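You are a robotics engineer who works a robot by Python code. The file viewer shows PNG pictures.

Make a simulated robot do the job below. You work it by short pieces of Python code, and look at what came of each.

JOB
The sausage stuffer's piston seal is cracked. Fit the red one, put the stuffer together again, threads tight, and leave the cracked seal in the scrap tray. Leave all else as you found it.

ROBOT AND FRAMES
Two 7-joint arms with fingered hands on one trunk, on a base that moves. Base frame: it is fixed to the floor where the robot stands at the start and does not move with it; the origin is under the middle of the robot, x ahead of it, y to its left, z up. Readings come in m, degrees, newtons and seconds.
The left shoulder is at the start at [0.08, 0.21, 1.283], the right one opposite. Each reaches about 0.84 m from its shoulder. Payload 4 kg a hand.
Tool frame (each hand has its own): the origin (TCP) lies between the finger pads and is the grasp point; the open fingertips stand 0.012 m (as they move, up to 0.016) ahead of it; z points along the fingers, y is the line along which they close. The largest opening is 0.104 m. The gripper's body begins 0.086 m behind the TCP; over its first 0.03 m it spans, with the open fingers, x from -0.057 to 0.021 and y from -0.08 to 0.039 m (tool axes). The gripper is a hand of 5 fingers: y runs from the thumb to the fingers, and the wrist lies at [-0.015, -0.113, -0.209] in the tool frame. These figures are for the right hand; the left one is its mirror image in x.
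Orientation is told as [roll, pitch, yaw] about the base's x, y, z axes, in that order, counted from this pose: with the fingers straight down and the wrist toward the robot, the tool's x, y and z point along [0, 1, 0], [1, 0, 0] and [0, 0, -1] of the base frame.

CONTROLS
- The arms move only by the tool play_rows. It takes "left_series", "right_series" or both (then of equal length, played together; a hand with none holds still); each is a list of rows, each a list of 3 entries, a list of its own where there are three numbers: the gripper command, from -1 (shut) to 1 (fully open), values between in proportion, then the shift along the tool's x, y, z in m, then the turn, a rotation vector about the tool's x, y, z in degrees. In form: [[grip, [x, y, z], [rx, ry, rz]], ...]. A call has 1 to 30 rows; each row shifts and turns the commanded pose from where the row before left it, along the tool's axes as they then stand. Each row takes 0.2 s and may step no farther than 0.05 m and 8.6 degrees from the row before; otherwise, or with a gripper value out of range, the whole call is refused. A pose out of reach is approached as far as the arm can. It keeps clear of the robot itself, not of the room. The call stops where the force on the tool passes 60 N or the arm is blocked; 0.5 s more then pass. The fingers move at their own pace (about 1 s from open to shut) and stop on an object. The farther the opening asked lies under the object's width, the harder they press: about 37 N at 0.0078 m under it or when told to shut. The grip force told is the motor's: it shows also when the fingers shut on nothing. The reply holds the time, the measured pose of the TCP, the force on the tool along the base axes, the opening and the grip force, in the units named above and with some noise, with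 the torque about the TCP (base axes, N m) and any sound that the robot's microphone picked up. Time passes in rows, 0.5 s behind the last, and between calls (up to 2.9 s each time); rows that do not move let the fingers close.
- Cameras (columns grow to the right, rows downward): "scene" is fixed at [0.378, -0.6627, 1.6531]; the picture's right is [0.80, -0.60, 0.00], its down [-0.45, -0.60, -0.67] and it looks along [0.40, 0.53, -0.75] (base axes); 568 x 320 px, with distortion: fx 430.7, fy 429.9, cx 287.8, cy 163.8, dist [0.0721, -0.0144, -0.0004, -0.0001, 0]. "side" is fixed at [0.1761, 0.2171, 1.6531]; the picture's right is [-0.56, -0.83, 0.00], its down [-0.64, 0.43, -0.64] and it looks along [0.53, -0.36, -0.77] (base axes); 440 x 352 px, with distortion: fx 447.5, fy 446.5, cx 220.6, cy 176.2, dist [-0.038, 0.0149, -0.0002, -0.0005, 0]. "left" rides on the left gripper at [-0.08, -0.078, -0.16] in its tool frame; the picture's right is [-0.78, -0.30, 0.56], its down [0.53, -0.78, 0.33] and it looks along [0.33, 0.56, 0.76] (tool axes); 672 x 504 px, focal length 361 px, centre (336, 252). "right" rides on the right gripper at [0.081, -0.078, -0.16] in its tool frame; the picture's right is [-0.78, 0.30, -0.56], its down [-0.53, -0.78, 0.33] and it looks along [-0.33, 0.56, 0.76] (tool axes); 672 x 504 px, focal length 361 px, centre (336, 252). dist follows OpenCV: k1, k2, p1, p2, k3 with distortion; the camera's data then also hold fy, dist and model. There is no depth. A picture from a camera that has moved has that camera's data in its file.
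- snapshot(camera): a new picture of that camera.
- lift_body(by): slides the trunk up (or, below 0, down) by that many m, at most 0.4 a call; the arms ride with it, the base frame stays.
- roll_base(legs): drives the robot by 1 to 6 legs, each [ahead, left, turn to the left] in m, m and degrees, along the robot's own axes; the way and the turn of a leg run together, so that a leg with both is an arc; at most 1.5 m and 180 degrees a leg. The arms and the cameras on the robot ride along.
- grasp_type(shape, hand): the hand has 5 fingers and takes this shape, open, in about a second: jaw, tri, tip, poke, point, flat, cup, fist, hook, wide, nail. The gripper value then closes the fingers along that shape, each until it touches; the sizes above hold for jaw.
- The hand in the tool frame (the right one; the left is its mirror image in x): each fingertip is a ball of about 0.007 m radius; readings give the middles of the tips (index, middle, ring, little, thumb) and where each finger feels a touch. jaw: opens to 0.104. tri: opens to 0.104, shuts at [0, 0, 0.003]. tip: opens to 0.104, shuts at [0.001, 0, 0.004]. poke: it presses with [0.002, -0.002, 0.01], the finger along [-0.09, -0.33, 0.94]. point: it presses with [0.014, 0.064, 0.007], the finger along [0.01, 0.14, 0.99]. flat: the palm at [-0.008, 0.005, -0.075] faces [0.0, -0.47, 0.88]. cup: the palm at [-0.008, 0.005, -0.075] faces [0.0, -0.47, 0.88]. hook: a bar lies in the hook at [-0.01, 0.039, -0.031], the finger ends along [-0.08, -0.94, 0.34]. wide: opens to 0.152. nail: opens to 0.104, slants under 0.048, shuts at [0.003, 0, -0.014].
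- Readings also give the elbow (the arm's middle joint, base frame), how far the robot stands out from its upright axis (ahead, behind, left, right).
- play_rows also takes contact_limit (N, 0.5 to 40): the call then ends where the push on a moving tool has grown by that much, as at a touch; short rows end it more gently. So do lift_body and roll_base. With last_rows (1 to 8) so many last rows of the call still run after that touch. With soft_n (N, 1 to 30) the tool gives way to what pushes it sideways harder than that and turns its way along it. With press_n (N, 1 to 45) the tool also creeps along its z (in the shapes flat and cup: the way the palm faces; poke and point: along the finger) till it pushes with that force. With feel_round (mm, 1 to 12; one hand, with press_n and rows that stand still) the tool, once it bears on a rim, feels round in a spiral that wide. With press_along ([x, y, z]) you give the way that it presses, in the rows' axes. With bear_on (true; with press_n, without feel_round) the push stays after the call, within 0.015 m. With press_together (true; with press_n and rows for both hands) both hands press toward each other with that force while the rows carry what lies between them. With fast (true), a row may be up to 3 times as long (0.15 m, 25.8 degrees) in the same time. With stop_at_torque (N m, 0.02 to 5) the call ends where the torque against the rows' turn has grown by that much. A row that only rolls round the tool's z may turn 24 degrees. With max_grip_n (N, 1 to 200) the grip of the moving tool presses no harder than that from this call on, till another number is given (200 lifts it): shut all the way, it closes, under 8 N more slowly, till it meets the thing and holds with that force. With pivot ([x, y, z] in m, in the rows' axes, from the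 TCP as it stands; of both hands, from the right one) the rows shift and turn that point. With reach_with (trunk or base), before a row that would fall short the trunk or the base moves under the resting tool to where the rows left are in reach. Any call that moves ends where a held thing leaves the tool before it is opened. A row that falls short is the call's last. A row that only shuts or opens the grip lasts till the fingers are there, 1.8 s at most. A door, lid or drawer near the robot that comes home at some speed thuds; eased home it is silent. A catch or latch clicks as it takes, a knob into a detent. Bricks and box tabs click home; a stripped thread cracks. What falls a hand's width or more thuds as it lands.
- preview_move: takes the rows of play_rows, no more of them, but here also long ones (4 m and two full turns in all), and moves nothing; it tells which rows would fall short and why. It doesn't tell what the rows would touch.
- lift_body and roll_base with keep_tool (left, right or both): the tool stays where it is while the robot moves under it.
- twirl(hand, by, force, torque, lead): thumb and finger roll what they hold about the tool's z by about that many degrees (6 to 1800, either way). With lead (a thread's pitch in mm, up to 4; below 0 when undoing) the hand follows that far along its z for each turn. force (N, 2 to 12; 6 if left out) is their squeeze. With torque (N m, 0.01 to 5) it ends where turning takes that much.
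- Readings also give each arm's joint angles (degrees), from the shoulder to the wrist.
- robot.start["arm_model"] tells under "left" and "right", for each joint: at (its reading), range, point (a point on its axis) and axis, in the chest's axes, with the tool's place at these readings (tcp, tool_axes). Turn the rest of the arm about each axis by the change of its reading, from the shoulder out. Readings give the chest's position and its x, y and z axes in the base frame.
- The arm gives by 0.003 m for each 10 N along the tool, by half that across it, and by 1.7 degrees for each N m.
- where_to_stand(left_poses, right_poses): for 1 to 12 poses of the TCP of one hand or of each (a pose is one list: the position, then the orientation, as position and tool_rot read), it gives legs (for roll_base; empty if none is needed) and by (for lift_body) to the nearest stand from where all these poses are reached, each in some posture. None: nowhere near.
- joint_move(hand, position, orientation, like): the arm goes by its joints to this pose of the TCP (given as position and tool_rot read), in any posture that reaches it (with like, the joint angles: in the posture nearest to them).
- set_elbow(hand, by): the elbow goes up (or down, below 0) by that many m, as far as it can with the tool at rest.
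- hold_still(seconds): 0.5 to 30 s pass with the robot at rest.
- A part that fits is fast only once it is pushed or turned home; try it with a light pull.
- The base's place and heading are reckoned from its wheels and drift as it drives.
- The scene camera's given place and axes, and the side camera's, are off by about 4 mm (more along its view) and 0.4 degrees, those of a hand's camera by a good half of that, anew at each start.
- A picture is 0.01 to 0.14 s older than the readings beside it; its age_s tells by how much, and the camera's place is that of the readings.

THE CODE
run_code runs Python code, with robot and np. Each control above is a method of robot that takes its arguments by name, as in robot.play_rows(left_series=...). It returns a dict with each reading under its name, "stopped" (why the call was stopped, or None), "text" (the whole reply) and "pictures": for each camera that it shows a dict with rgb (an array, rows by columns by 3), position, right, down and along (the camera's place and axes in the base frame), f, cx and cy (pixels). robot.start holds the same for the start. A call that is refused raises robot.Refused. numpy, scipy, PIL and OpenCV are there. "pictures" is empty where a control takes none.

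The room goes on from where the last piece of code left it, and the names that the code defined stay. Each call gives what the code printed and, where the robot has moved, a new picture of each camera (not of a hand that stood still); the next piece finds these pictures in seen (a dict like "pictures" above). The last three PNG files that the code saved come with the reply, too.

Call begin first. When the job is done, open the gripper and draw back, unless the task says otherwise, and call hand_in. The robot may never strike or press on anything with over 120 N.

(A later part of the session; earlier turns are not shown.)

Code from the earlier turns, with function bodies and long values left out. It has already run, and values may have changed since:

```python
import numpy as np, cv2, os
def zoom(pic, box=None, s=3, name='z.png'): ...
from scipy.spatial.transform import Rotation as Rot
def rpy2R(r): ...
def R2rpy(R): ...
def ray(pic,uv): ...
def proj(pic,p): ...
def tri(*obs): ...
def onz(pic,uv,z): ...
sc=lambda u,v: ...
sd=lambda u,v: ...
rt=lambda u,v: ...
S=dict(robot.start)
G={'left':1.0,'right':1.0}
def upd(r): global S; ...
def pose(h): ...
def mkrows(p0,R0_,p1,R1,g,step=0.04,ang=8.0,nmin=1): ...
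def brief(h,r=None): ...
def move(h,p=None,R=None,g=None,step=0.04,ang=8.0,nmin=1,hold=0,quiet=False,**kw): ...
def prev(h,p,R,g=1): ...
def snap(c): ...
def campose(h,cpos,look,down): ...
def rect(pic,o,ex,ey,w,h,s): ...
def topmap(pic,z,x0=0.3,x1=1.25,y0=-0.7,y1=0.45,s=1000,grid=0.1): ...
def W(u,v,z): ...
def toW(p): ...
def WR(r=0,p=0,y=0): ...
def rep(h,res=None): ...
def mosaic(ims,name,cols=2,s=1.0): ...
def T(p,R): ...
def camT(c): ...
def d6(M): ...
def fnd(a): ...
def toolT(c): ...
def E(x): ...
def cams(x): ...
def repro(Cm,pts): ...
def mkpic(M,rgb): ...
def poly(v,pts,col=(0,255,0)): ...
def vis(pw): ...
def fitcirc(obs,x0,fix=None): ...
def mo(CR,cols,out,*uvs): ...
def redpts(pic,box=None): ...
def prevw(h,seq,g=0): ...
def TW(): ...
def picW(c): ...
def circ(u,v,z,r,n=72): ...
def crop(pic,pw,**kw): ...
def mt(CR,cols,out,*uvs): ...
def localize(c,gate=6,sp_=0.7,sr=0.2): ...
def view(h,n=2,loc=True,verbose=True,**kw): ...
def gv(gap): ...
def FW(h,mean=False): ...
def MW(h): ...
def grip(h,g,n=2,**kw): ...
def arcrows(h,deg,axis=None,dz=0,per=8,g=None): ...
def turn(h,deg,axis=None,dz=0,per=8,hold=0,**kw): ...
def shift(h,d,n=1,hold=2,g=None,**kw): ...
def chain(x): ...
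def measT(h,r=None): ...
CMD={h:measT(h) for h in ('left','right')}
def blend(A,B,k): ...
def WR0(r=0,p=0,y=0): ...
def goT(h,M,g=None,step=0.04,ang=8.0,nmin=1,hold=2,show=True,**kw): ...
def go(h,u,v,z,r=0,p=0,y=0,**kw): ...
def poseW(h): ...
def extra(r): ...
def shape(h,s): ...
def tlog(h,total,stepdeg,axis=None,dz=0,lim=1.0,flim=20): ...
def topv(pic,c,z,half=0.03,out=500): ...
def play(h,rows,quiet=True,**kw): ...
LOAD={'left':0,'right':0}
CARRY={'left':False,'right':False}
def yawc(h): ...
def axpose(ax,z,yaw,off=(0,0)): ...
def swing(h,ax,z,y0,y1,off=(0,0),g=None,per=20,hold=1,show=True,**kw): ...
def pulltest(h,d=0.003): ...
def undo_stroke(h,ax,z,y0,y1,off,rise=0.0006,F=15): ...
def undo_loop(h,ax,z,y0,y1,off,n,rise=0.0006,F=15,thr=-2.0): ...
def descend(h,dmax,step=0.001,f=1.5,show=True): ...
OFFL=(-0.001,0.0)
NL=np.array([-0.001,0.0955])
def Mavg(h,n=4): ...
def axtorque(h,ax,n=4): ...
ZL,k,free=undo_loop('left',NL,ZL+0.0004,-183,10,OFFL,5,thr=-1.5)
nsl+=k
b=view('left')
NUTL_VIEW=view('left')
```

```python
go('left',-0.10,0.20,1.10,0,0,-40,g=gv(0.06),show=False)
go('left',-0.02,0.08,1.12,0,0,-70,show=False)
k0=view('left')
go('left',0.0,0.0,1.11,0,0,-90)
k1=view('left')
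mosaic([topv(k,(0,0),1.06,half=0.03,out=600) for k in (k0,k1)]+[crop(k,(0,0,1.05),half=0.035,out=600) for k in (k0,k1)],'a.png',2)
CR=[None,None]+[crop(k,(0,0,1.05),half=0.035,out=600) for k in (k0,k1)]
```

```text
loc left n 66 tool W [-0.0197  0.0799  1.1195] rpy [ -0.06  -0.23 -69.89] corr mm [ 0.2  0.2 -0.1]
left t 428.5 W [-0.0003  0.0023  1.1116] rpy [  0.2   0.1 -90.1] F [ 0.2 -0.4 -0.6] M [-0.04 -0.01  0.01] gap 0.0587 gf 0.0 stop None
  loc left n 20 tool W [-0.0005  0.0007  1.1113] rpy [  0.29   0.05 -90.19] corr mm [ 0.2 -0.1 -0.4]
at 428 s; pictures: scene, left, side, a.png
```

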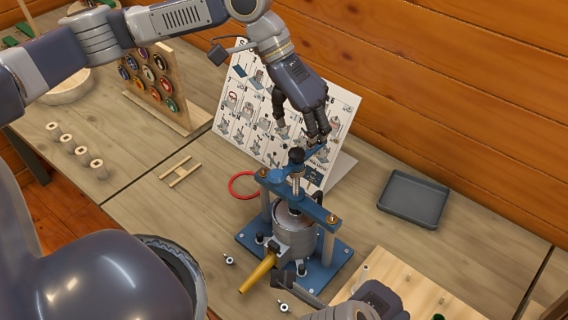

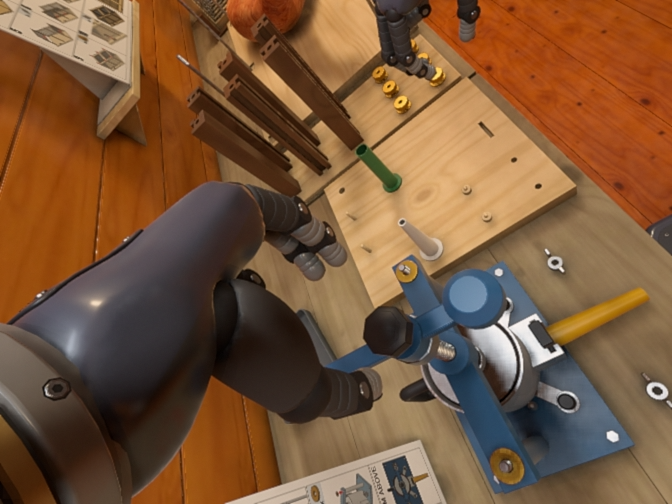

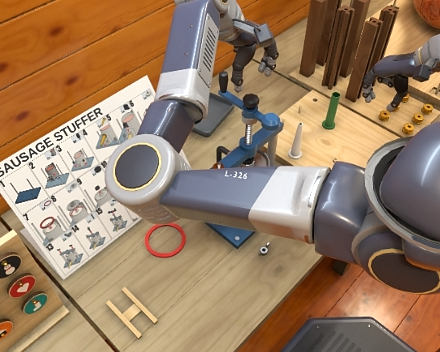

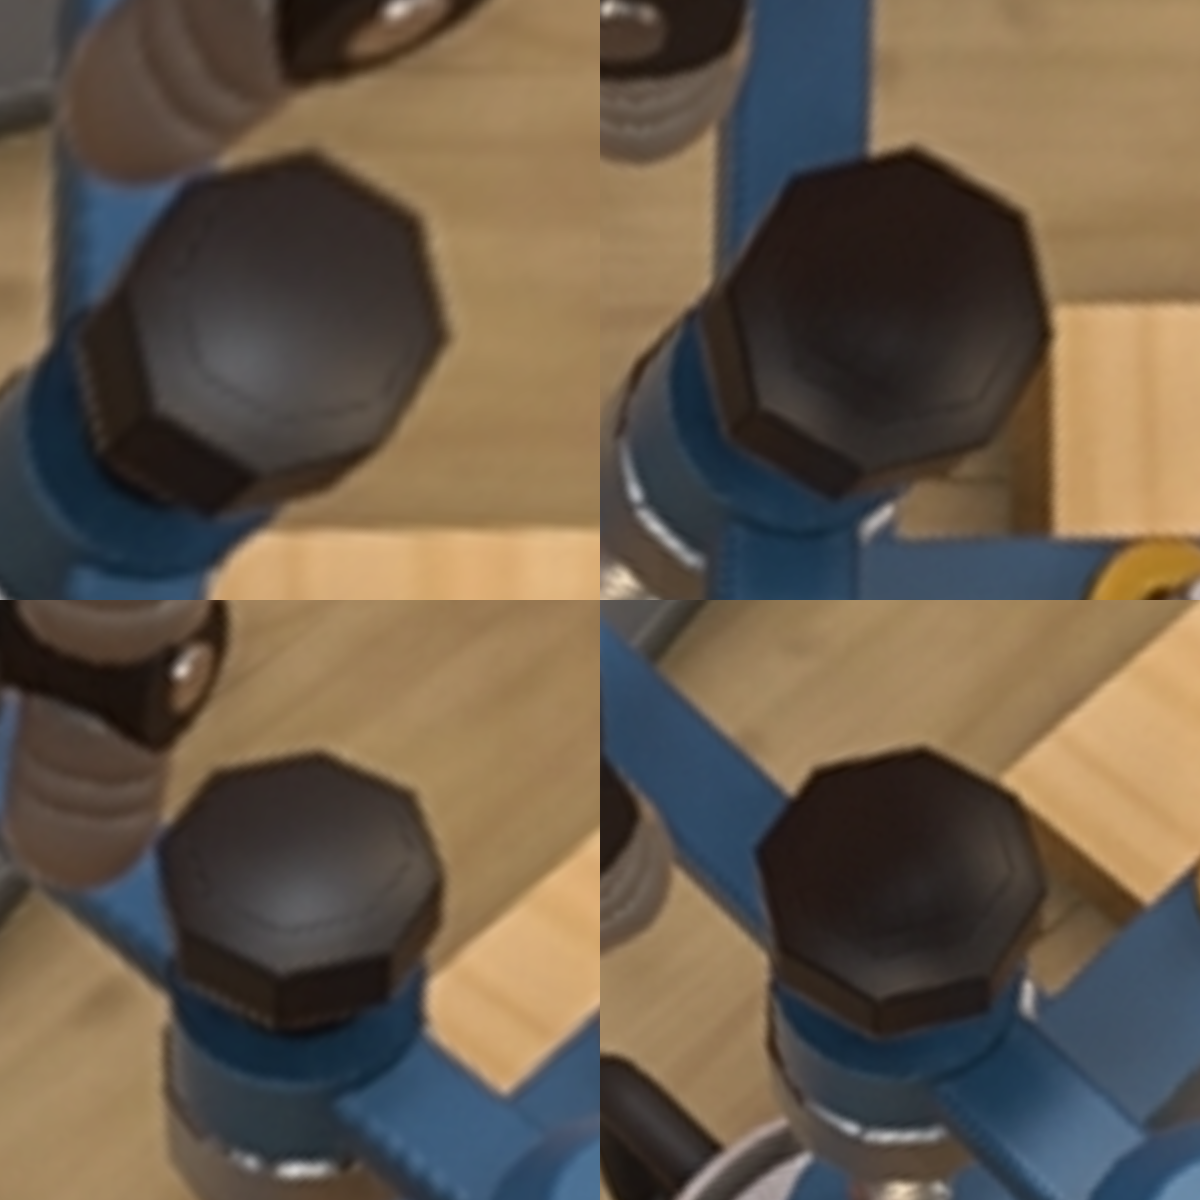

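```python
print(mt(CR,2,600,(275,977),(878,1001)),mt(CR,2,600,(275,1030),(878,1037)),mt(CR,2,600,(337,1100),(937,1085)))
CMD['left']=blend(CMD['left'],k1['tool'],0.5)
go('left',0.0,0.0,1.07,0,0,-90,g=gv(0.054),step=0.02)
go('left',0.0,0.0,1.030,0,0,-90,step=0.01,contact_limit=4)
a=view('left')
grip('left',-1,n=4,max_grip_n=12);print(S['left_fingertips'])
b=view('left')
mosaic([crop(k,(0,0,1.03),half=0.05,out=700) for k in (a,b)],'a.png',2)
```

```text
(array([-0.0096,  0.0134,  1.0571]), [3.1, 3.1]) (array([-0.0091,  0.0131,  1.0461]), [2.9, 2.9]) (array([-0.0138,  0.0077,  1.0306]), [1.7, 1.7])
left t 429.7 W [-0.0013  0.0003  1.0686] rpy [ -0.2   0.  -90.1] F [-0.2 -0.1  0.1] M [-0.01  0.   -0.02] gap 0.0541 gf 0.1 stop None
left t 431.9 W [ 0.0008 -0.0004  1.0297] rpy [ -0.3   0.  -90.1] F [-0.5 -0.6 -0.7] M [ 0.   -0.03 -0.02] gap 0.0541 gf 0.0 stop None
  loc left n 7 tool W [ 0.0005 -0.0016  1.0291] rpy [ -0.27  -0.11 -90.08] corr mm [0. 0. 0.]
left t 434.2 W [-0.0008 -0.0011  1.0296] rpy [ -0.3  -0.1 -90.1] F [0.2 0.6 0.6] M [-0.01 -0.01 -0.06] gap 0.0253 gf 8.3 stop None
   >> left_touch: [[-0.0072, 0.0124, 0.004], [0.0073, 0.0123, 0.0032], -, -, [-0.0004, -0.0167, 0.0036]]
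[[-0.0094, 0.0176, 0.004], [0.0093, 0.0161, 0.003], [0.0254, -0.0071, -0.0614], [0.0354, -0.0074, -0.0665], [0.0, -0.023, 0.0034]]
  loc left n 8 tool W [-0.0004 -0.0008  1.0295] rpy [ -0.23  -0.11 -90.  ] corr mm [0.3 0.4 0.2]
at 434 s; pictures: scene, left, side, a.png
```

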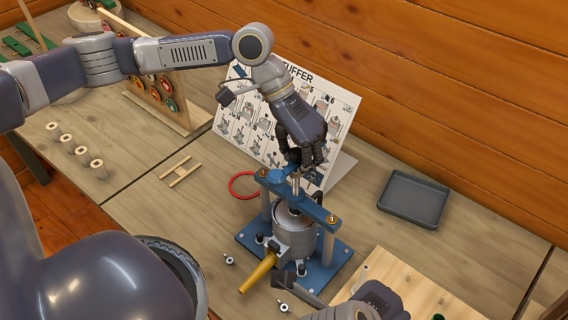

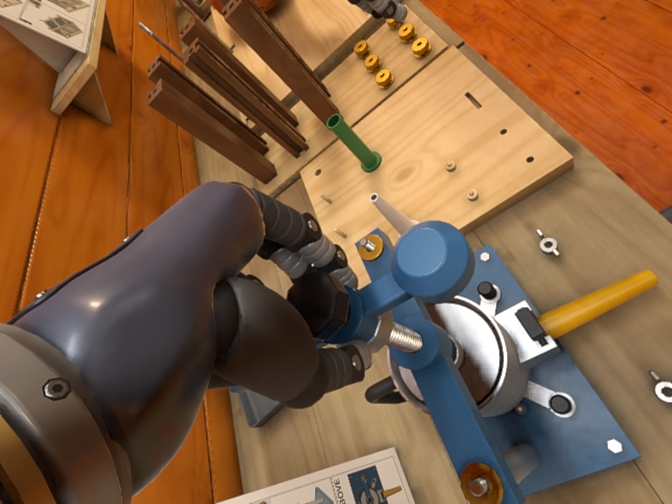

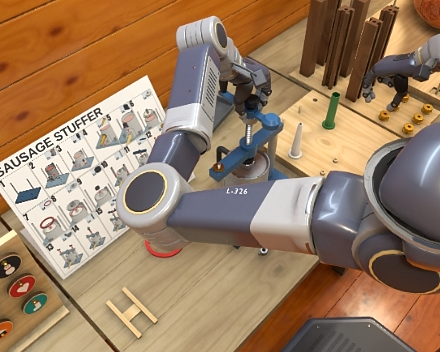

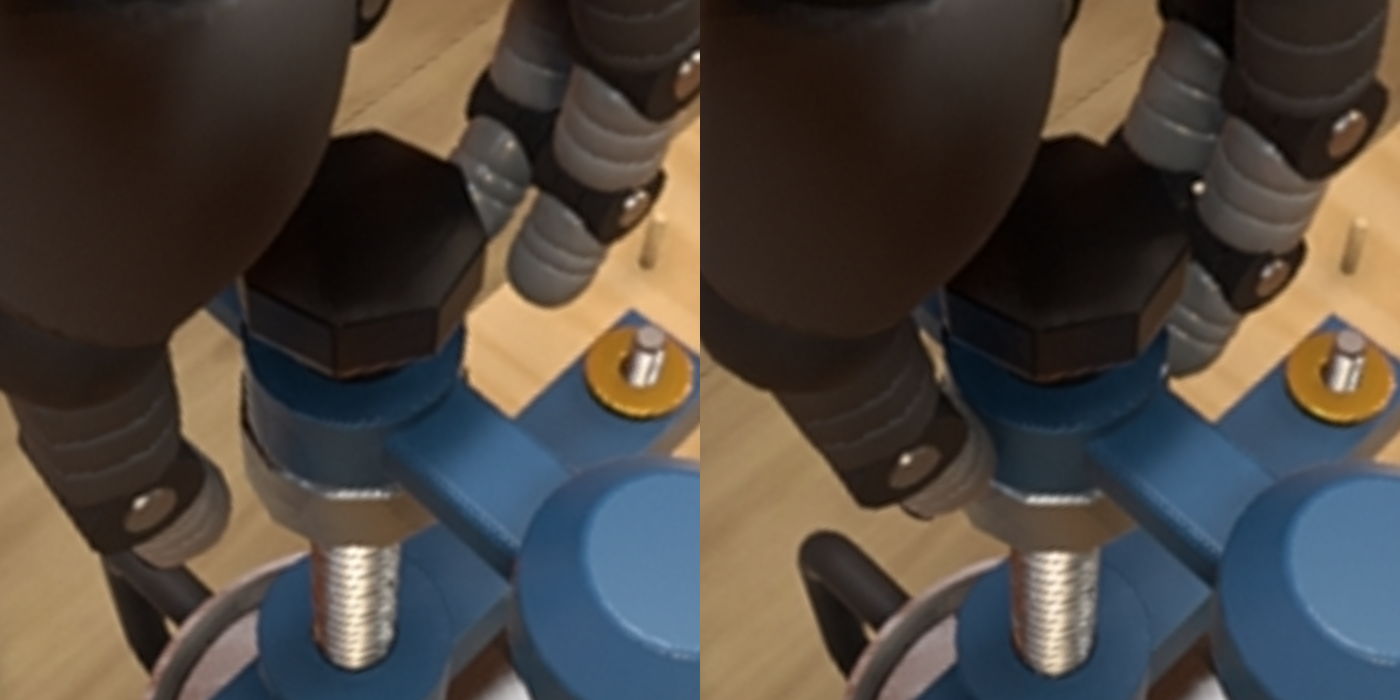

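```python
go('right',-0.15,-0.15,0.94,0,-25,20)
R_A=view('right')
grip('left',-1,n=5,max_grip_n=37);print(S['left_fingertips'])
BR_GRIP=CMD['left'].copy();BR_VIEW0=view('left')
print(Mavg('left',2))
for i in range(6):
    f=pulltest('left',0.002);print('      M',MW('left').round(2))
    if f<-16: break
R_B=view('right');a=view('left')
mosaic([crop(k,(0,0,0.93),half=0.13,out=800) for k in (R_A,R_B)],'a.png',2)
```

```text
(rebased by [-13.3  -2.8  -6.2   3.2  -0.4   2.5] )
right t 435.5 W [-0.1503 -0.1643  0.9444] rpy [  0.7 -21.8  17.3] F [-0.2 -1.4  0.4] M [ 0.01  0.03 -0.05] gap 0.0349 gf 0.0 stop None
   >> left_touch: [[-0.0078, 0.0125, 0.0044], [0.0076, 0.0116, 0.0031], -, -, [-0.0012, -0.0162, 0.0025]]
   >> right hand out of reach, approached as far as the arm can: row 4 (row 4: joint 1, 3 at its end (1 is at the shoulder); short by 0.016 m and 4.0 degrees)
  loc right n 77 tool W [-0.1496 -0.1653  0.9452] rpy [  0.78 -21.76  17.33] corr mm [ 0.3 -0.7  0. ]
left t 437.0 W [-0.0008 -0.001   1.0297] rpy [ -0.3  -0.1 -90.1] F [-0.1  0.  -0.4] M [-0.05  0.   -0.05] gap 0.0182 gf 33.9 stop None
   >> left_touch: [[-0.0105, 0.0116, 0.0038], [0.0122, 0.0079, 0.0026], -, -, [-0.0016, -0.0155, 0.0018]]
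[[-0.0121, 0.0156, 0.004], [0.0113, 0.0107, 0.0022], [0.0239, -0.0045, -0.0665], [0.0357, -0.0069, -0.0697], [0.0017, -0.0195, 0.002]]
  loc left n 6 tool W [-0.0003 -0.0009  1.0295] rpy [ -0.22  -0.21 -90.08] corr mm [0.3 0.3 0.2]
[ 0.1794  0.0743 -0.05   -0.0092  0.0531 -0.025 ]
  pull 0.002 Fmean [ 0.4 -0.6 -1. ] z 1.0295 -> 1.0302 gap 0.0172 
      M [-0.06  0.02  0.02]
  pull 0.002 Fmean [ 1.3 -1.6 -4. ] z 1.0302 -> 1.0331 gap 0.0109 
      M [-0.01 -0.02  0.05]
  pull 0.002 Fmean [ 3.7 -4.2 -6.9] z 1.0331 -> 1.0333 gap 0.0107 
      M [-0.02 -0.1   0.03]
  pull 0.002 Fmean [  4.8  -4.7 -10.3] z 1.0333 -> 1.0326 gap 0.0106 
      M [-0.05 -0.1   0.02]
  pull 0.002 Fmean [  4.9  -4.9 -14. ] z 1.0326 -> 1.0331 gap 0.0103 
      M [-0.07 -0.1   0.04]
  pull 0.002 Fmean [  4.8  -4.8 -15.9] z 1.0331 -> 1.0335 gap 0.0099 
      M [-0.08 -0.13  0.04]
  loc right n 64 tool W [-0.1479 -0.1668  0.9451] rpy [  0.76 -21.67  17.31] corr mm [ 0.5 -0.4  0.4]
  loc left n 7 tool W [ 0.0034 -0.0028  1.0335] rpy [  0.1   -0.09 -89.91] corr mm [0. 0. 0.]
at 446 s; pictures: scene, right, left, side, a.png
```

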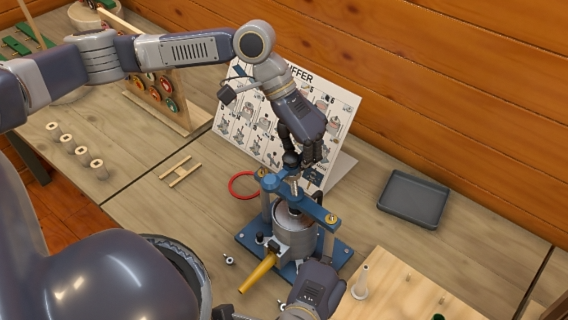

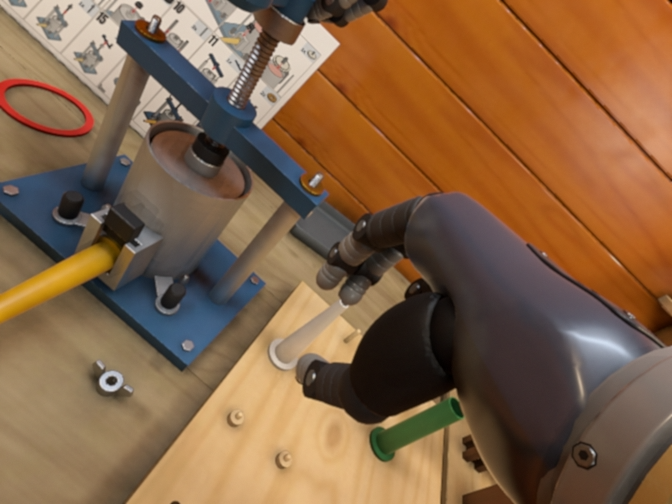

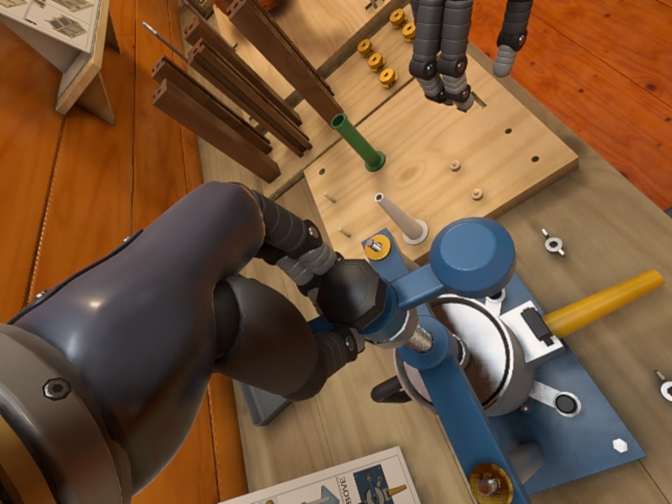

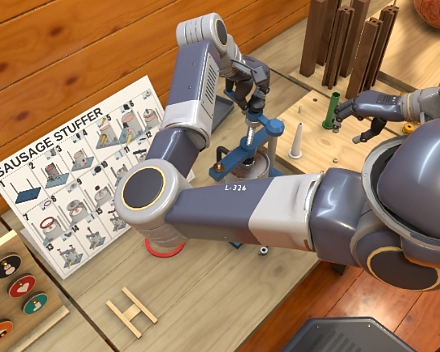

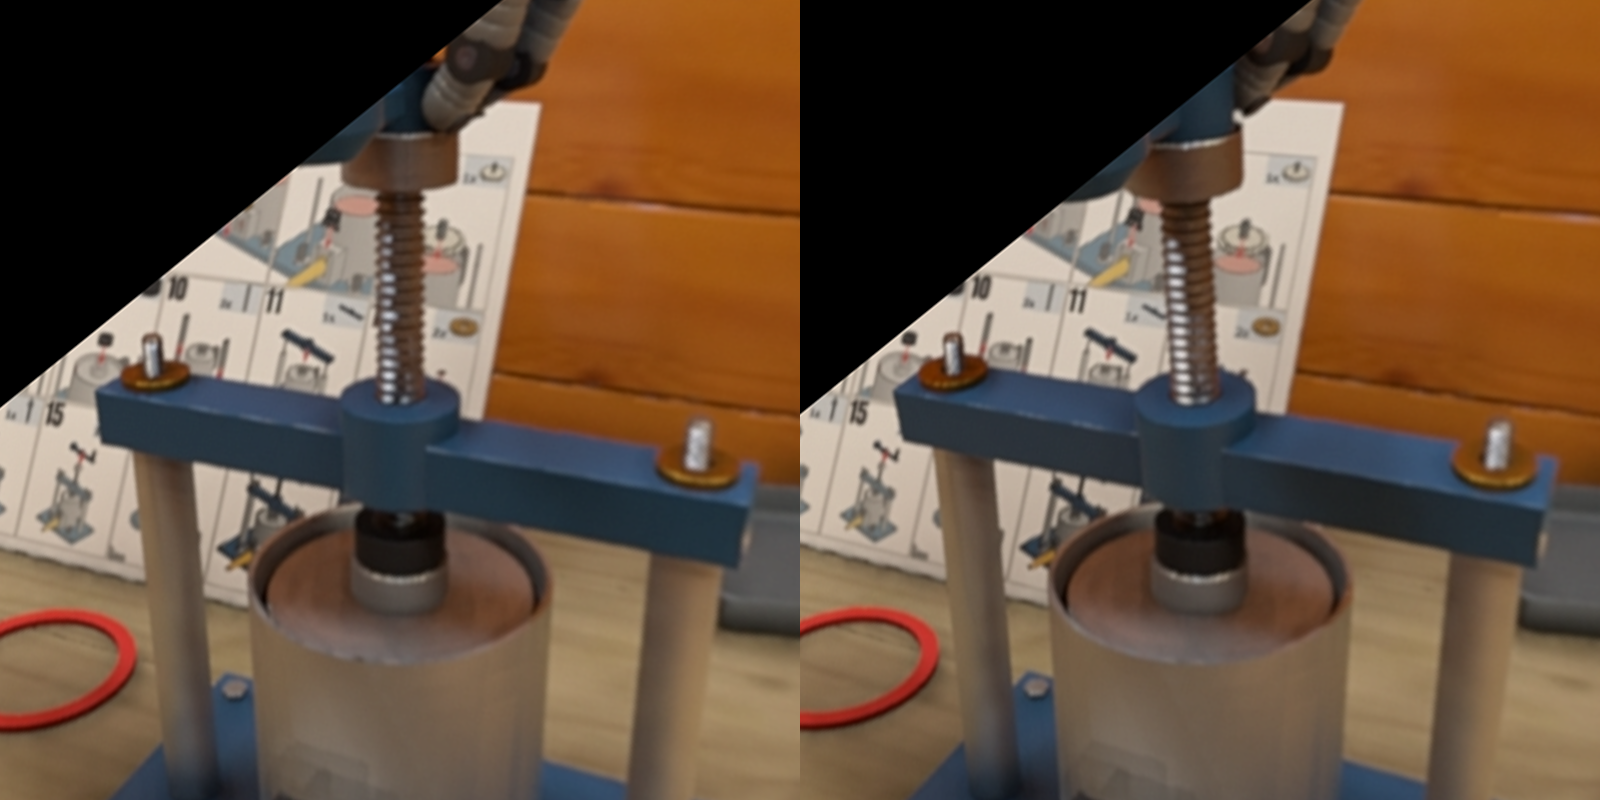

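```python
print(S['left_fingertips']);extra(S)
shift('left',[0,0,-0.009],n=6)
R_C=view('right')
grip('left',-1,n=3,max_grip_n=8)
grip('left',gv(0.06),n=3)
go('left',0,0,1.075,0,0,-90,step=0.01)
R_D=view('right');a=view('left')
mosaic([crop(k,(0,0,0.93),half=0.13,out=800) for k in (R_C,R_D)],'a.png',2)
```

```text
[[-0.008, 0.0118, 0.0037], [0.0069, 0.0094, 0.0042], [0.0247, -0.0037, -0.0648], [0.0369, -0.0054, -0.0706], [-0.0004, -0.0135, 0.002]]
   >> left_touch: [[-0.0088, 0.0089, 0.0037], [0.0081, 0.0053, 0.0038], -, -, [-0.0004, -0.0104, 0.0016]]
left t 447.4 W [ 0.0026 -0.0022  1.0325] rpy [  0.1  -0.4 -89.8] F [ 4.6 -3.1 -1.9] M [-0.03 -0.01  0.03] gap 0.0099 gf 37.0 stop None
   >> left_touch: [[-0.0096, 0.0086, 0.0041], [0.0087, 0.0051, 0.0033], -, -, [0.0005, -0.0116, 0.0024]]
  loc right n 66 tool W [-0.1483 -0.1665  0.9449] rpy [  0.73 -21.73  17.34] corr mm [ 0.3 -0.5  0.1]
left t 448.5 W [ 0.0039 -0.0024  1.0324] rpy [  0.3  -0.3 -89.7] F [ 4.2 -3.5 -0.3] M [-0.01 -0.08  0.03] gap 0.0131 gf 9.5 stop None
   >> left_touch: [[-0.0103, 0.0086, 0.0032], [0.01, 0.0038, 0.0034], -, -, [-0.001, -0.012, 0.0033]]
left t 451.1 W [ 0.0033 -0.0024  1.0336] rpy [  0.2  -0.3 -89.6] F [ 0.3 -1.3 -0.1] M [-0.04 -0.02  0.01] gap 0.0616 gf 0.1 stop None
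left t 452.5 W [ 0.0005 -0.0008  1.0748] rpy [ -0.2   0.1 -89.5] F [ 0.4 -0.9 -0.2] M [ 0.03 -0.02  0.  ] gap 0.0616 gf 0.0 stop None
  loc right n 76 tool W [-0.1489 -0.1661  0.9451] rpy [  0.7  -21.75  17.34] corr mm [ 1.  -0.4  0.2]
  loc left n 11 tool W [ 0.0006 -0.001   1.0743] rpy [ -0.07   0.05 -89.61] corr mm [ 0.3  0.2 -0.1]
at 453 s; pictures: scene, left, side, a.png
```

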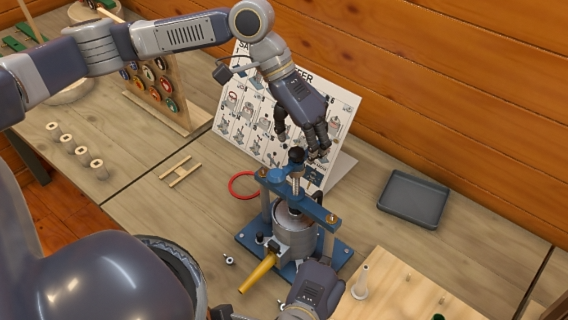

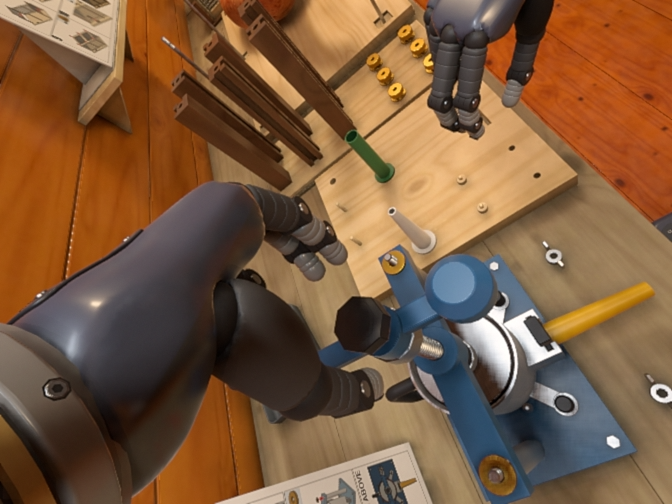

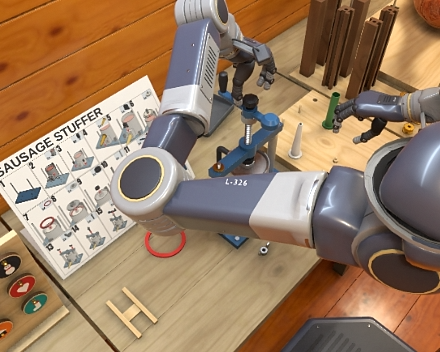

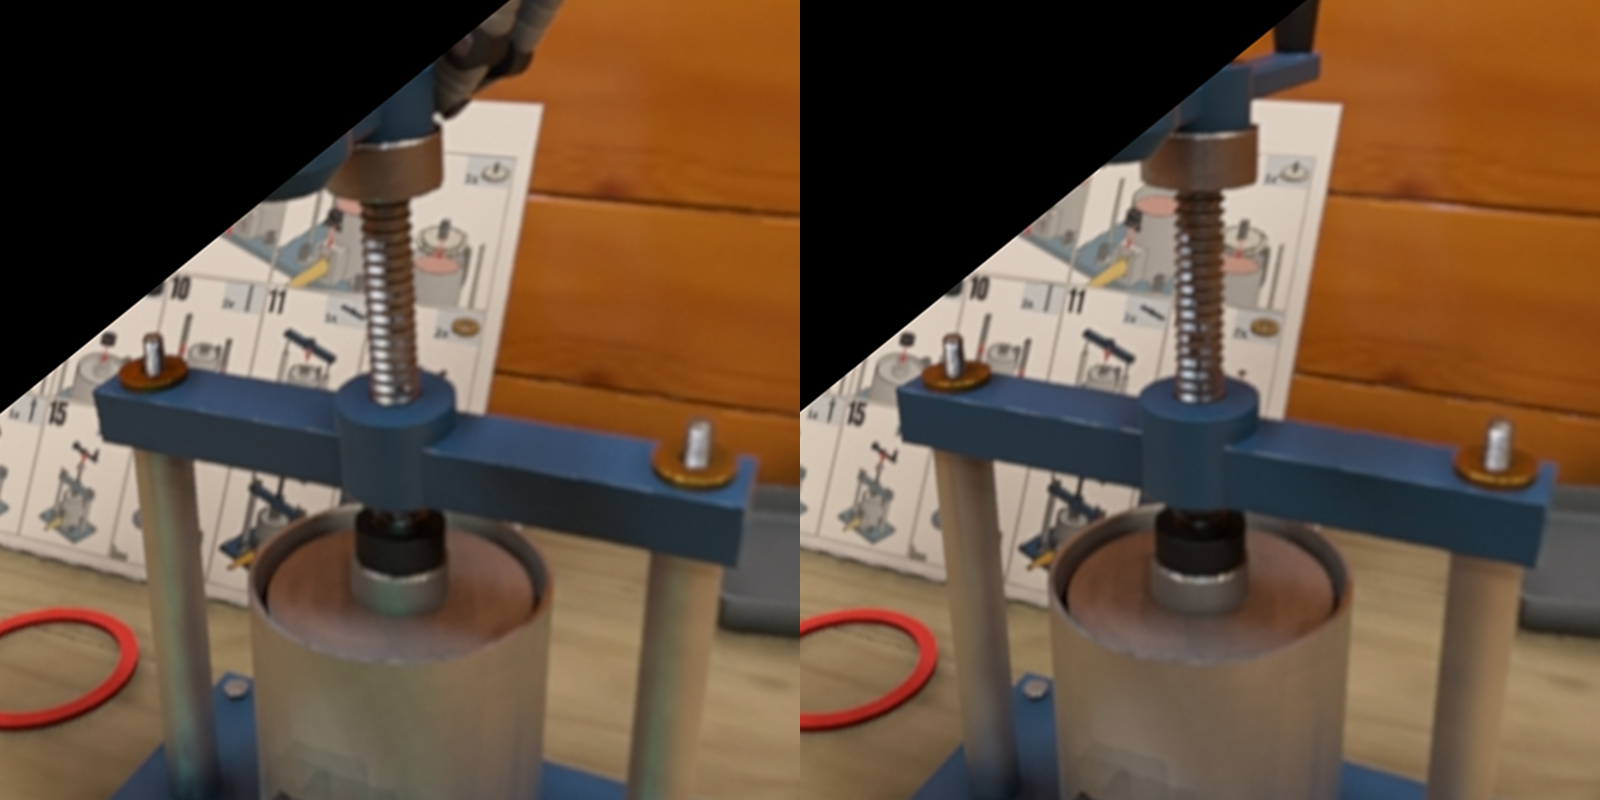

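```python
go('left',0,0,1.115,0,0,-90,show=False)
shape('left','tip')
go('right',-0.13,-0.19,0.95,0,-20,25)
go('left',0,0,1.115,0,0,14,g=gv(0.046))
k0=view('left')
go('left',0,0,1.08,0,0,14,step=0.01,contact_limit=4)
k1=view('left')
mosaic([topv(k,(0,0),1.0571,half=0.03,out=600) for k in (k0,k1)],'a.png',2)
```

```text
right t 455.4 W [-0.1309 -0.191   0.9518] rpy [  0.  -19.9  25.1] F [-0.5  0.1 -0.2] M [0.   0.01 0.01] gap 0.0349 gf 0.1 stop None
left t 458.9 W [ 0.0003 -0.0014  1.1136] rpy [ 0.1 -0.2 13.8] F [ 0.  -0.3  0.2] M [ 0.02 -0.    0.01] gap 0.0461 gf 0.1 stop None
  loc left n 46 tool W [ 0.0002 -0.0011  1.1146] rpy [ 0.08 -0.19 13.81] corr mm [-0.3  0.2  0.6]
left t 460.9 W [ 0.0005 -0.001   1.079 ] rpy [ 0.2 -0.1 13.7] F [ 0.2  0.3 -1.1] M [ 0.03 -0.01 -0.02] gap 0.0461 gf 0.0 stop None
  loc left n 31 tool W [ 0.0008 -0.0017  1.0794] rpy [ 0.12 -0.13 13.73] corr mm [-0.1 -0.5  0.2]
at 461 s; pictures: scene, right, left, side, a.png
```

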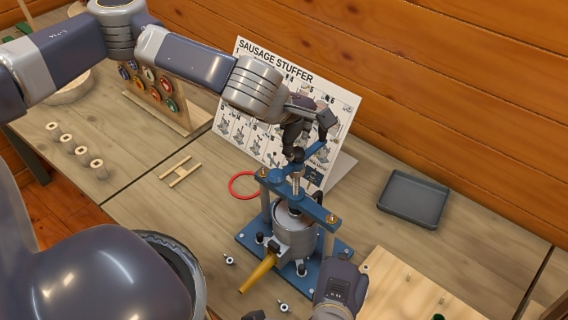

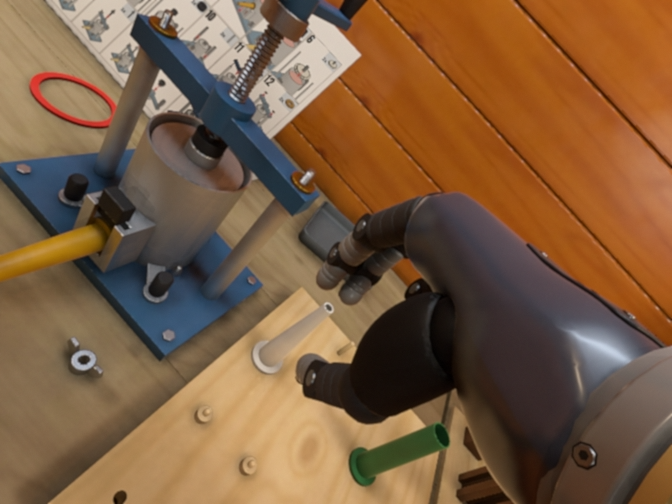

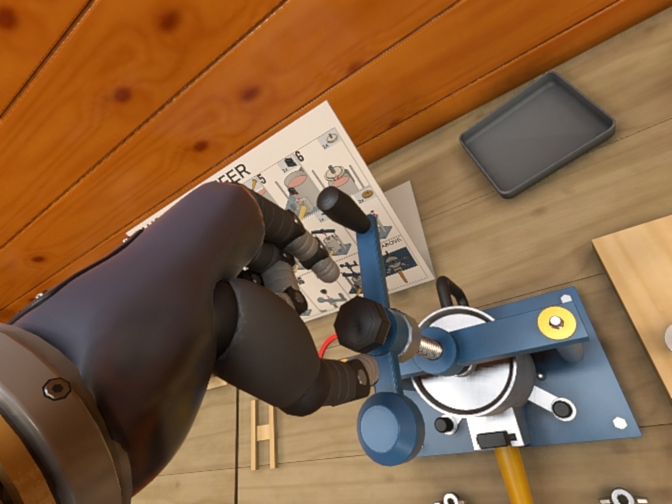

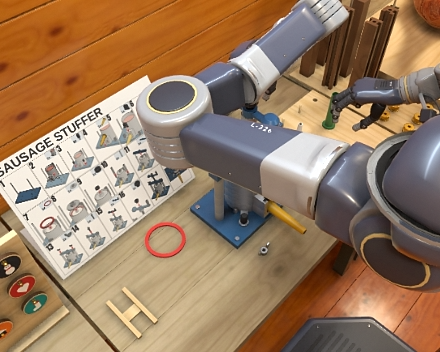

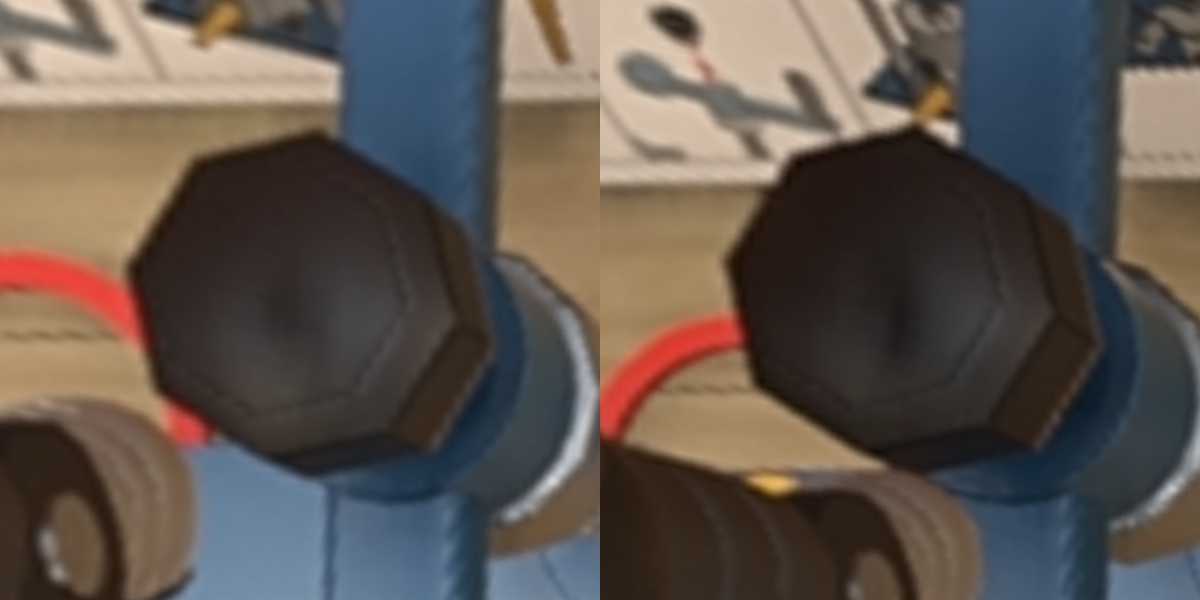

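```python
go('left',0.0005,0.0007,1.0525,0,0,14.5,step=0.01,contact_limit=4)
grip('left',-1,n=5,max_grip_n=25);print(S['left_fingertips'])
BR_VIEW0=view('left');BR_GRIP=CMD['left'].copy();R_A=view('right')
print(Mavg('left',3));extra(S)
for i in range(5):
    f=pulltest('left',0.002);print('      M',MW('left').round(2),S['left_fingertips'][0],S['left_fingertips'][4])
    if f<-16 or np.linalg.norm(FW('left',True)[:2])>3: break
extra(S)
R_B=view('right');a=view('left')
mosaic([crop(k,(0,0,0.93),half=0.13,out=800) for k in (R_A,R_B)],'a.png',2)
mosaic([crop(k,k['tool'][:3,3],half=0.04,out=600) for k in (BR_VIEW0,a)],'b.png',2)
```

```text
left t 462.6 W [0.0006 0.0007 1.0516] rpy [-0.3  0.2 14.6] F [-0.1 -0.5  0.6] M [-0.01 -0.02  0.01] gap 0.0461 gf 0.0 stop None
left t 465.3 W [0.0005 0.0003 1.0514] rpy [-0.3  0.3 14.6] F [ 0.  -1.7  0.4] M [-0.02  0.02 -0.03] gap 0.0254 gf 25.4 stop None
   >> left_touch: [[0.0012, 0.0157, 0.0041], -, -, -, [0.0006, -0.0166, 0.003]]
[[0.0003, 0.0201, 0.0035], [0.0096, -0.0019, -0.0592], [0.0253, -0.0044, -0.066], [0.0365, -0.0058, -0.0697], [-0.0002, -0.022, 0.0034]]
  loc left n 68 tool W [ 0.0011 -0.0009  1.0514] rpy [-0.22  0.26 14.52] corr mm [ 0.7 -0.4  0.2]
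  loc right n 59 tool W [-0.1287 -0.1911  0.9504] rpy [ -0.   -19.94  25.1 ] corr mm [ 0.2 -0.3  0.1]
[ 0.1972 -1.1563 -0.15   -0.0096  0.0191 -0.0333]
   >> left_touch: [[0.0012, 0.0158, 0.0041], -, -, -, [0.001, -0.0172, 0.0028]]
  pull 0.002 Fmean [ 0.4 -1.6 -3.6] z 1.0515 -> 1.052 gap 0.0248 
      M [0.01 0.04 0.02] [0.0003, 0.0201, 0.0035] [-0.0016, -0.0216, 0.004]
  pull 0.002 Fmean [-0.1  0.4 -8.2] z 1.052 -> 1.0541 gap 0.0243 
      M [-0.01  0.01  0.01] [0.0003, 0.0201, 0.0035] [0.0007, -0.0221, 0.0019]
  pull 0.002 Fmean [-0.2  0.3 -8.7] z 1.0541 -> 1.0553 gap 0.0243 
      M [ 0.01 -0.01  0.  ] [0.0003, 0.0201, 0.0035] [0.0007, -0.0221, 0.0019]
  pull 0.002 Fmean [ 0.1 -0.  -9.1] z 1.0553 -> 1.059 gap 0.0246 
      M [-0.02 -0.03 -0.01] [0.0003, 0.0201, 0.0035] [0.0007, -0.0221, 0.0019]
  pull 0.002 Fmean [-0.1 -0.  -8.7] z 1.059 -> 1.06 gap 0.0246 
      M [ 0.01 -0.02  0.04] [0.0003, 0.0201, 0.0035] [0.0007, -0.0221, 0.0019]
   >> left_touch: [[0.0008, 0.0162, 0.0031], -, -, -, [0.001, -0.0164, 0.0035]]
  loc right n 61 tool W [-0.1283 -0.191   0.9503] rpy [  0.01 -19.91  25.1 ] corr mm [ 0.3 -0.3  0. ]
  loc left n 52 tool W [ 0.     -0.      1.0601] rpy [-0.25  0.2  14.56] corr mm [ 0.5 -0.  -0.1]
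at 473 s; pictures: scene, left, side, a.png, b.png
```

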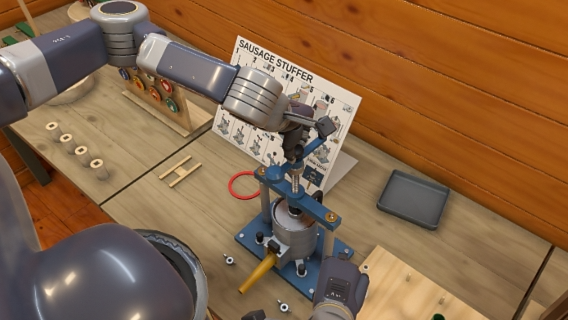

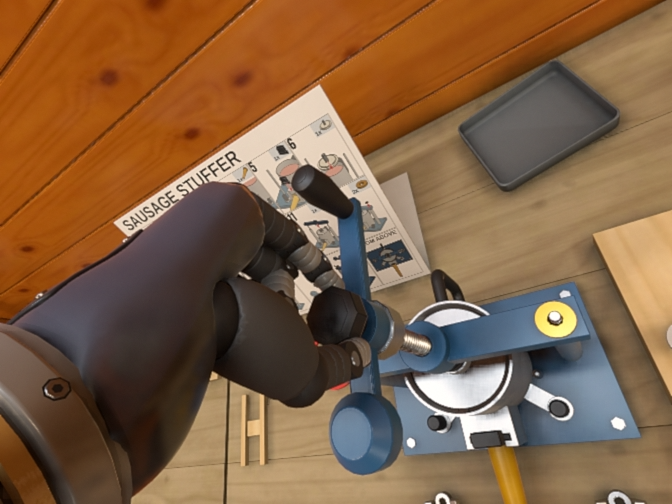

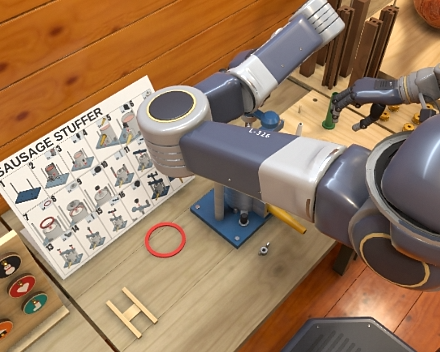

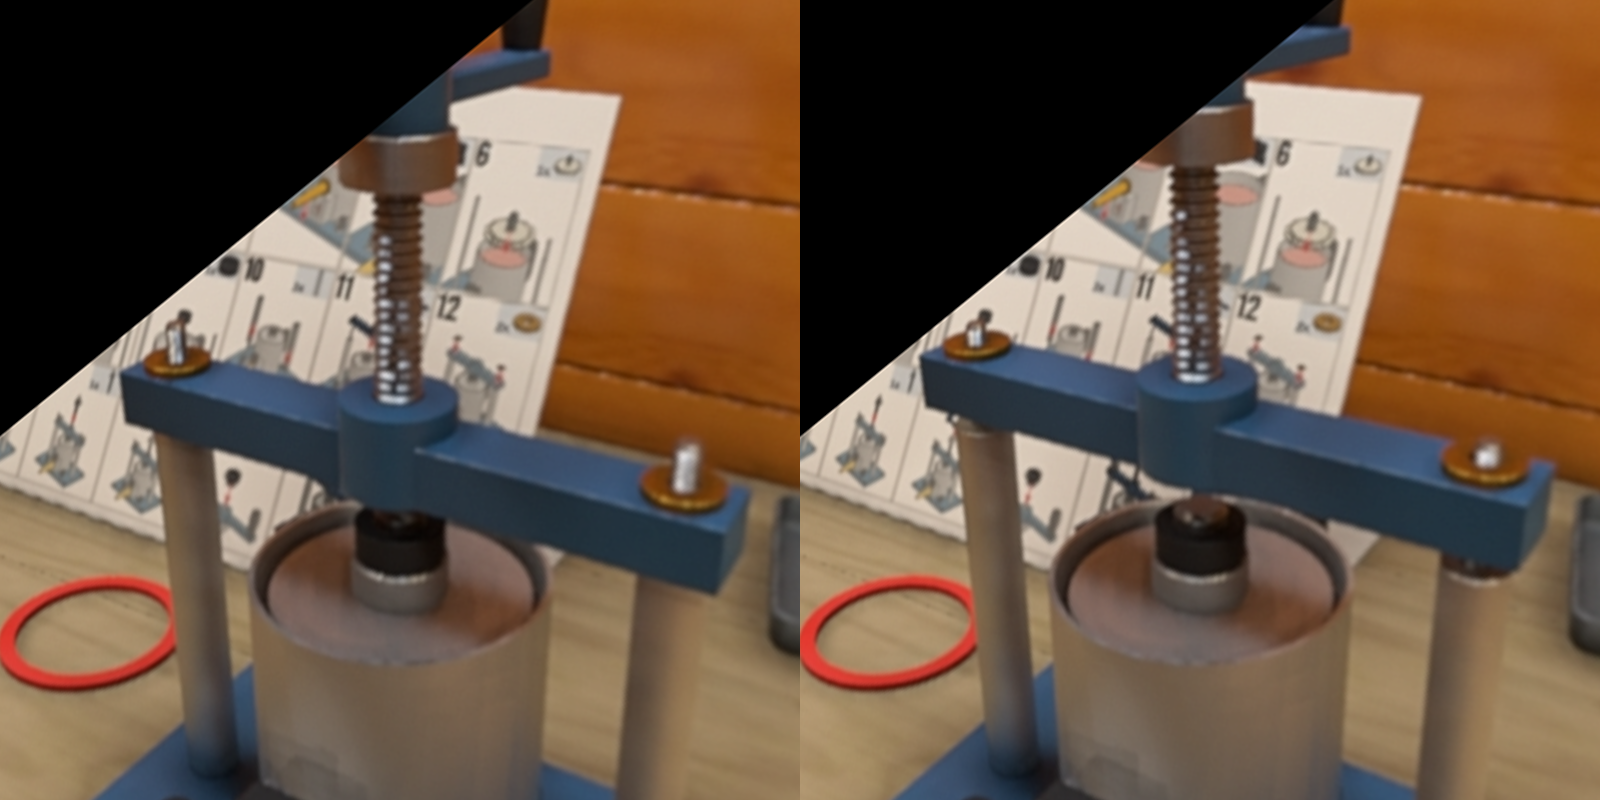

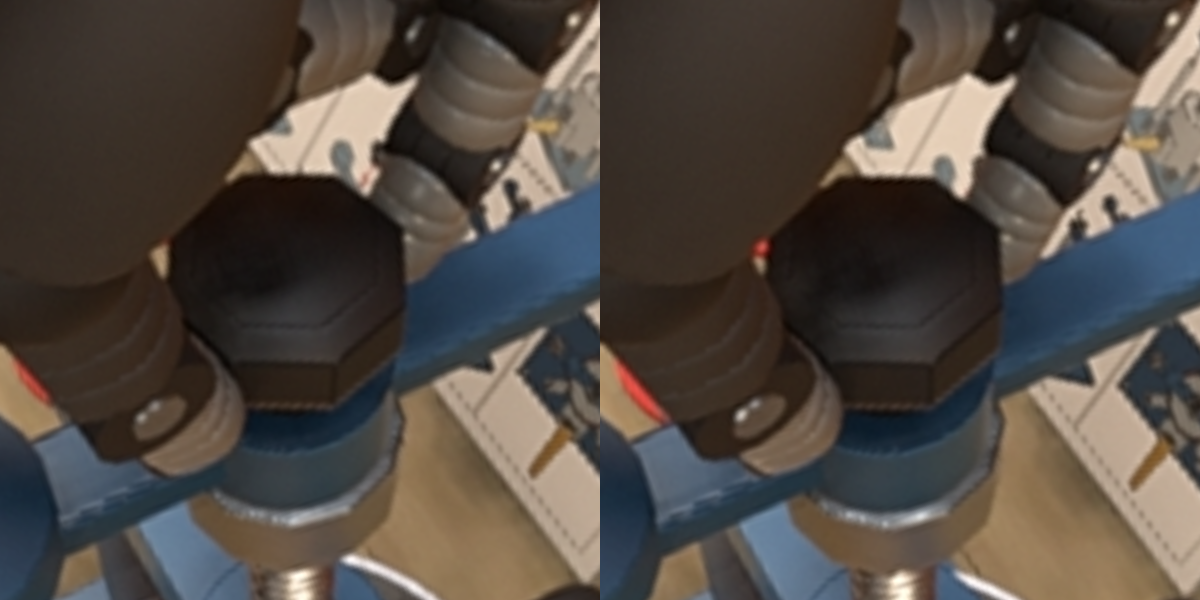

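```python
LOAD['left']=8.7
upd(robot.hold_still(seconds=20));rep('left');extra(S)
a2=view('left')
def imshift(A,B,box):
    x0,y0,x1,y1=box
    a=cv2.cvtColor(A,cv2.COLOR_RGB2GRAY)[y0:y1,x0:x1].astype(np.float32);b=cv2.cvtColor(B,cv2.COLOR_RGB2GRAY)[y0-8:y1+8,x0-8:x1+8].astype(np.float32)
    a=cv2.resize(a,None,fx=8,fy=8,interpolation=cv2.INTER_CUBIC);b=cv2.resize(b,None,fx=8,fy=8,interpolation=cv2.INTER_CUBIC)
    r=cv2.matchTemplate(b,a,cv2.TM_CCOEFF_NORMED);_,mx,_,loc=cv2.minMaxLoc(r);return np.array(loc)/8-8,round(mx,3)
for A,B in ((BR_VIEW0,a),(a,a2)):
    print('knob',imshift(A['rgb'],B['rgb'],(335,300,385,340)),'cw',imshift(A['rgb'],B['rgb'],(338,410,390,460)),'washer',imshift(A['rgb'],B['rgb'],(535,302,578,338)))
```

```text
left t 492.5 W [-0.0007  0.0005  1.0599] rpy [-0.3  0.3 14.6] F [ 0.1 -0.4 -9.2] M [0.01 0.02 0.02] gap 0.0245 gf 25.1 stop None
   >> left_touch: [[0.0012, 0.0156, 0.0042], -, -, -, [0.0015, -0.0171, 0.0035]]
  loc left n 61 tool W [0.0001 0.0001 1.0601] rpy [-0.28  0.21 14.6 ] corr mm [0.7 0.1 0. ]
knob (array([0.   , 0.375]), 0.986) cw (array([-1.125,  0.25 ]), 0.992) washer (array([2.75 , 1.625]), 0.979)
knob (array([-0.5 , -0.25]), 0.987) cw (array([-1.   , -0.375]), 0.997) washer (array([0., 0.]), 0.996)
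at 493 s; pictures: scene, side
```

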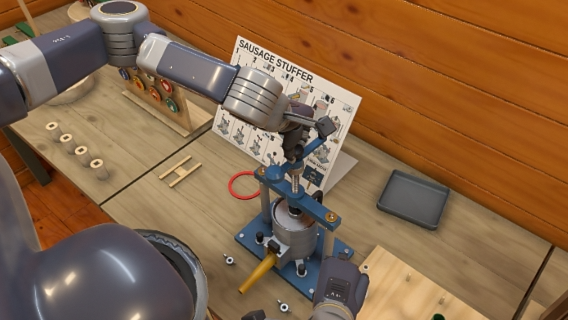

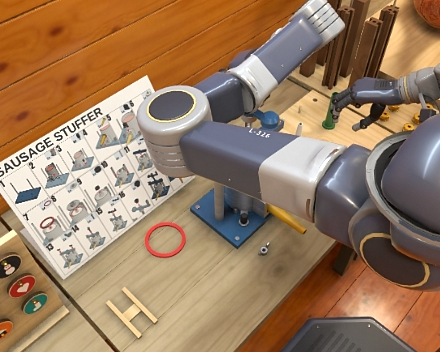

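```python
def smooth(h,M,n=None,vmax=0.012,amax=4,g=None,hold=2,show=True,**kw):
    g=G[h] if g is None else g;A=CMD[h].copy()
    dp=M[:3,3]-A[:3,3];rv=Rot.from_matrix(A[:3,:3].T@M[:3,:3]).as_rotvec(degrees=True)
    if n is None: n=int(max(3,np.ceil(np.linalg.norm(dp)/vmax*1.57),np.ceil(np.linalg.norm(rv)/amax*1.57)))
    s=(1-np.cos(np.linspace(0,np.pi,n+1)))/2;rows=[]
    for i in range(n):
        R=A[:3,:3]@Rot.from_rotvec(rv*s[i],degrees=True).as_matrix();ds=s[i+1]-s[i]
        rows.append([g,[float(x) for x in R.T@dp*ds],[float(x) for x in rv*ds]])
    if n+hold>30 and n<=30: hold=30-n
    r=play(h,rows+[[g,[0,0,0],[0,0,0]]]*hold,**kw)
    if show: rep(h,r)
    return r
def moved(h,d): 
    M=CMD[h].copy();M[:3,3]+=d;return M
BR_UP0=a2
for d in (0.01,0.012,0.014):
    smooth('left',moved('left',[0,0,d]),vmax=0.002,contact_limit=5)
    if S['stopped']: break
R_B=view('right');BR_UP1=view('left')
if not S['stopped']: smooth('left',moved('left',[0,0,0.022]),vmax=0.003,contact_limit=5)
R_C=view('right');BR_UP2=view('left')
mosaic([crop(k,(0,0,0.95),half=0.13,out=800) for k in (R_B,R_C)],'a.png',2)
print(imshift(BR_UP0['rgb'],BR_UP2['rgb'],(338,410,390,460)),imshift(BR_UP0['rgb'],BR_UP2['rgb'],(535,302,578,338)))
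```

```text
left t 494.9 W [0.0008 0.0005 1.0735] rpy [-0.3  0.3 14.6] F [-0.8  0.3 -7.9] M [-0.03 -0.03 -0.01] gap 0.0245 gf 25.1 stop None
   >> left_touch: [[0.0006, 0.0182, 0.0043], -, -, -, [0.0014, -0.0178, 0.003]]
left t 497.5 W [0.0007 0.0008 1.0848] rpy [-0.3  0.3 14.6] F [ 0.1 -0.2 -9. ] M [ 0.02  0.02 -0.01] gap 0.0241 gf 24.9 stop None
   >> left_touch: [[0.0009, 0.016, 0.0049], -, -, -, [0.001, -0.0167, 0.003]]
left t 500.3 W [0.0003 0.0015 1.0993] rpy [-0.3  0.3 14.6] F [-0.2 -0.4 -9.4] M [-0.02  0.01  0.04] gap 0.024 gf 25.1 stop None
   >> left_touch: [[0.0018, 0.0159, 0.0038], -, -, -, [0.0006, -0.0176, 0.0031]]
  loc right n 41 tool W [-0.1285 -0.1909  0.9505] rpy [ -0.02 -19.89  25.08] corr mm [ 0.1 -0.2  0.2]
  loc left n 31 tool W [0.0007 0.0006 1.0994] rpy [-0.29  0.31 14.55] corr mm [-0.3 -0.  -0. ]
left t 503.5 W [0.0018 0.0008 1.1211] rpy [-0.3  0.3 14.6] F [ 0.5  0.4 -9.1] M [ 0.    0.01 -0.01] gap 0.0239 gf 25.3 stop None
   >> left_touch: [[0.0006, 0.0162, 0.0038], -, -, -, [0.0025, -0.0176, 0.0024]]
  loc right n 50 tool W [-0.1284 -0.1909  0.9505] rpy [ -0.01 -19.9   25.08] corr mm [ 0.9 -0.2  0.1]
  loc left n 30 tool W [0.0019 0.     1.1214] rpy [-0.26  0.3  14.57] corr mm [-0.2  0.1  0.4]
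(array([ 0.25 , -0.125]), 0.997) (array([ 0.375, -0.875]), 0.711)
at 504 s; pictures: scene, left, side, a.png
```

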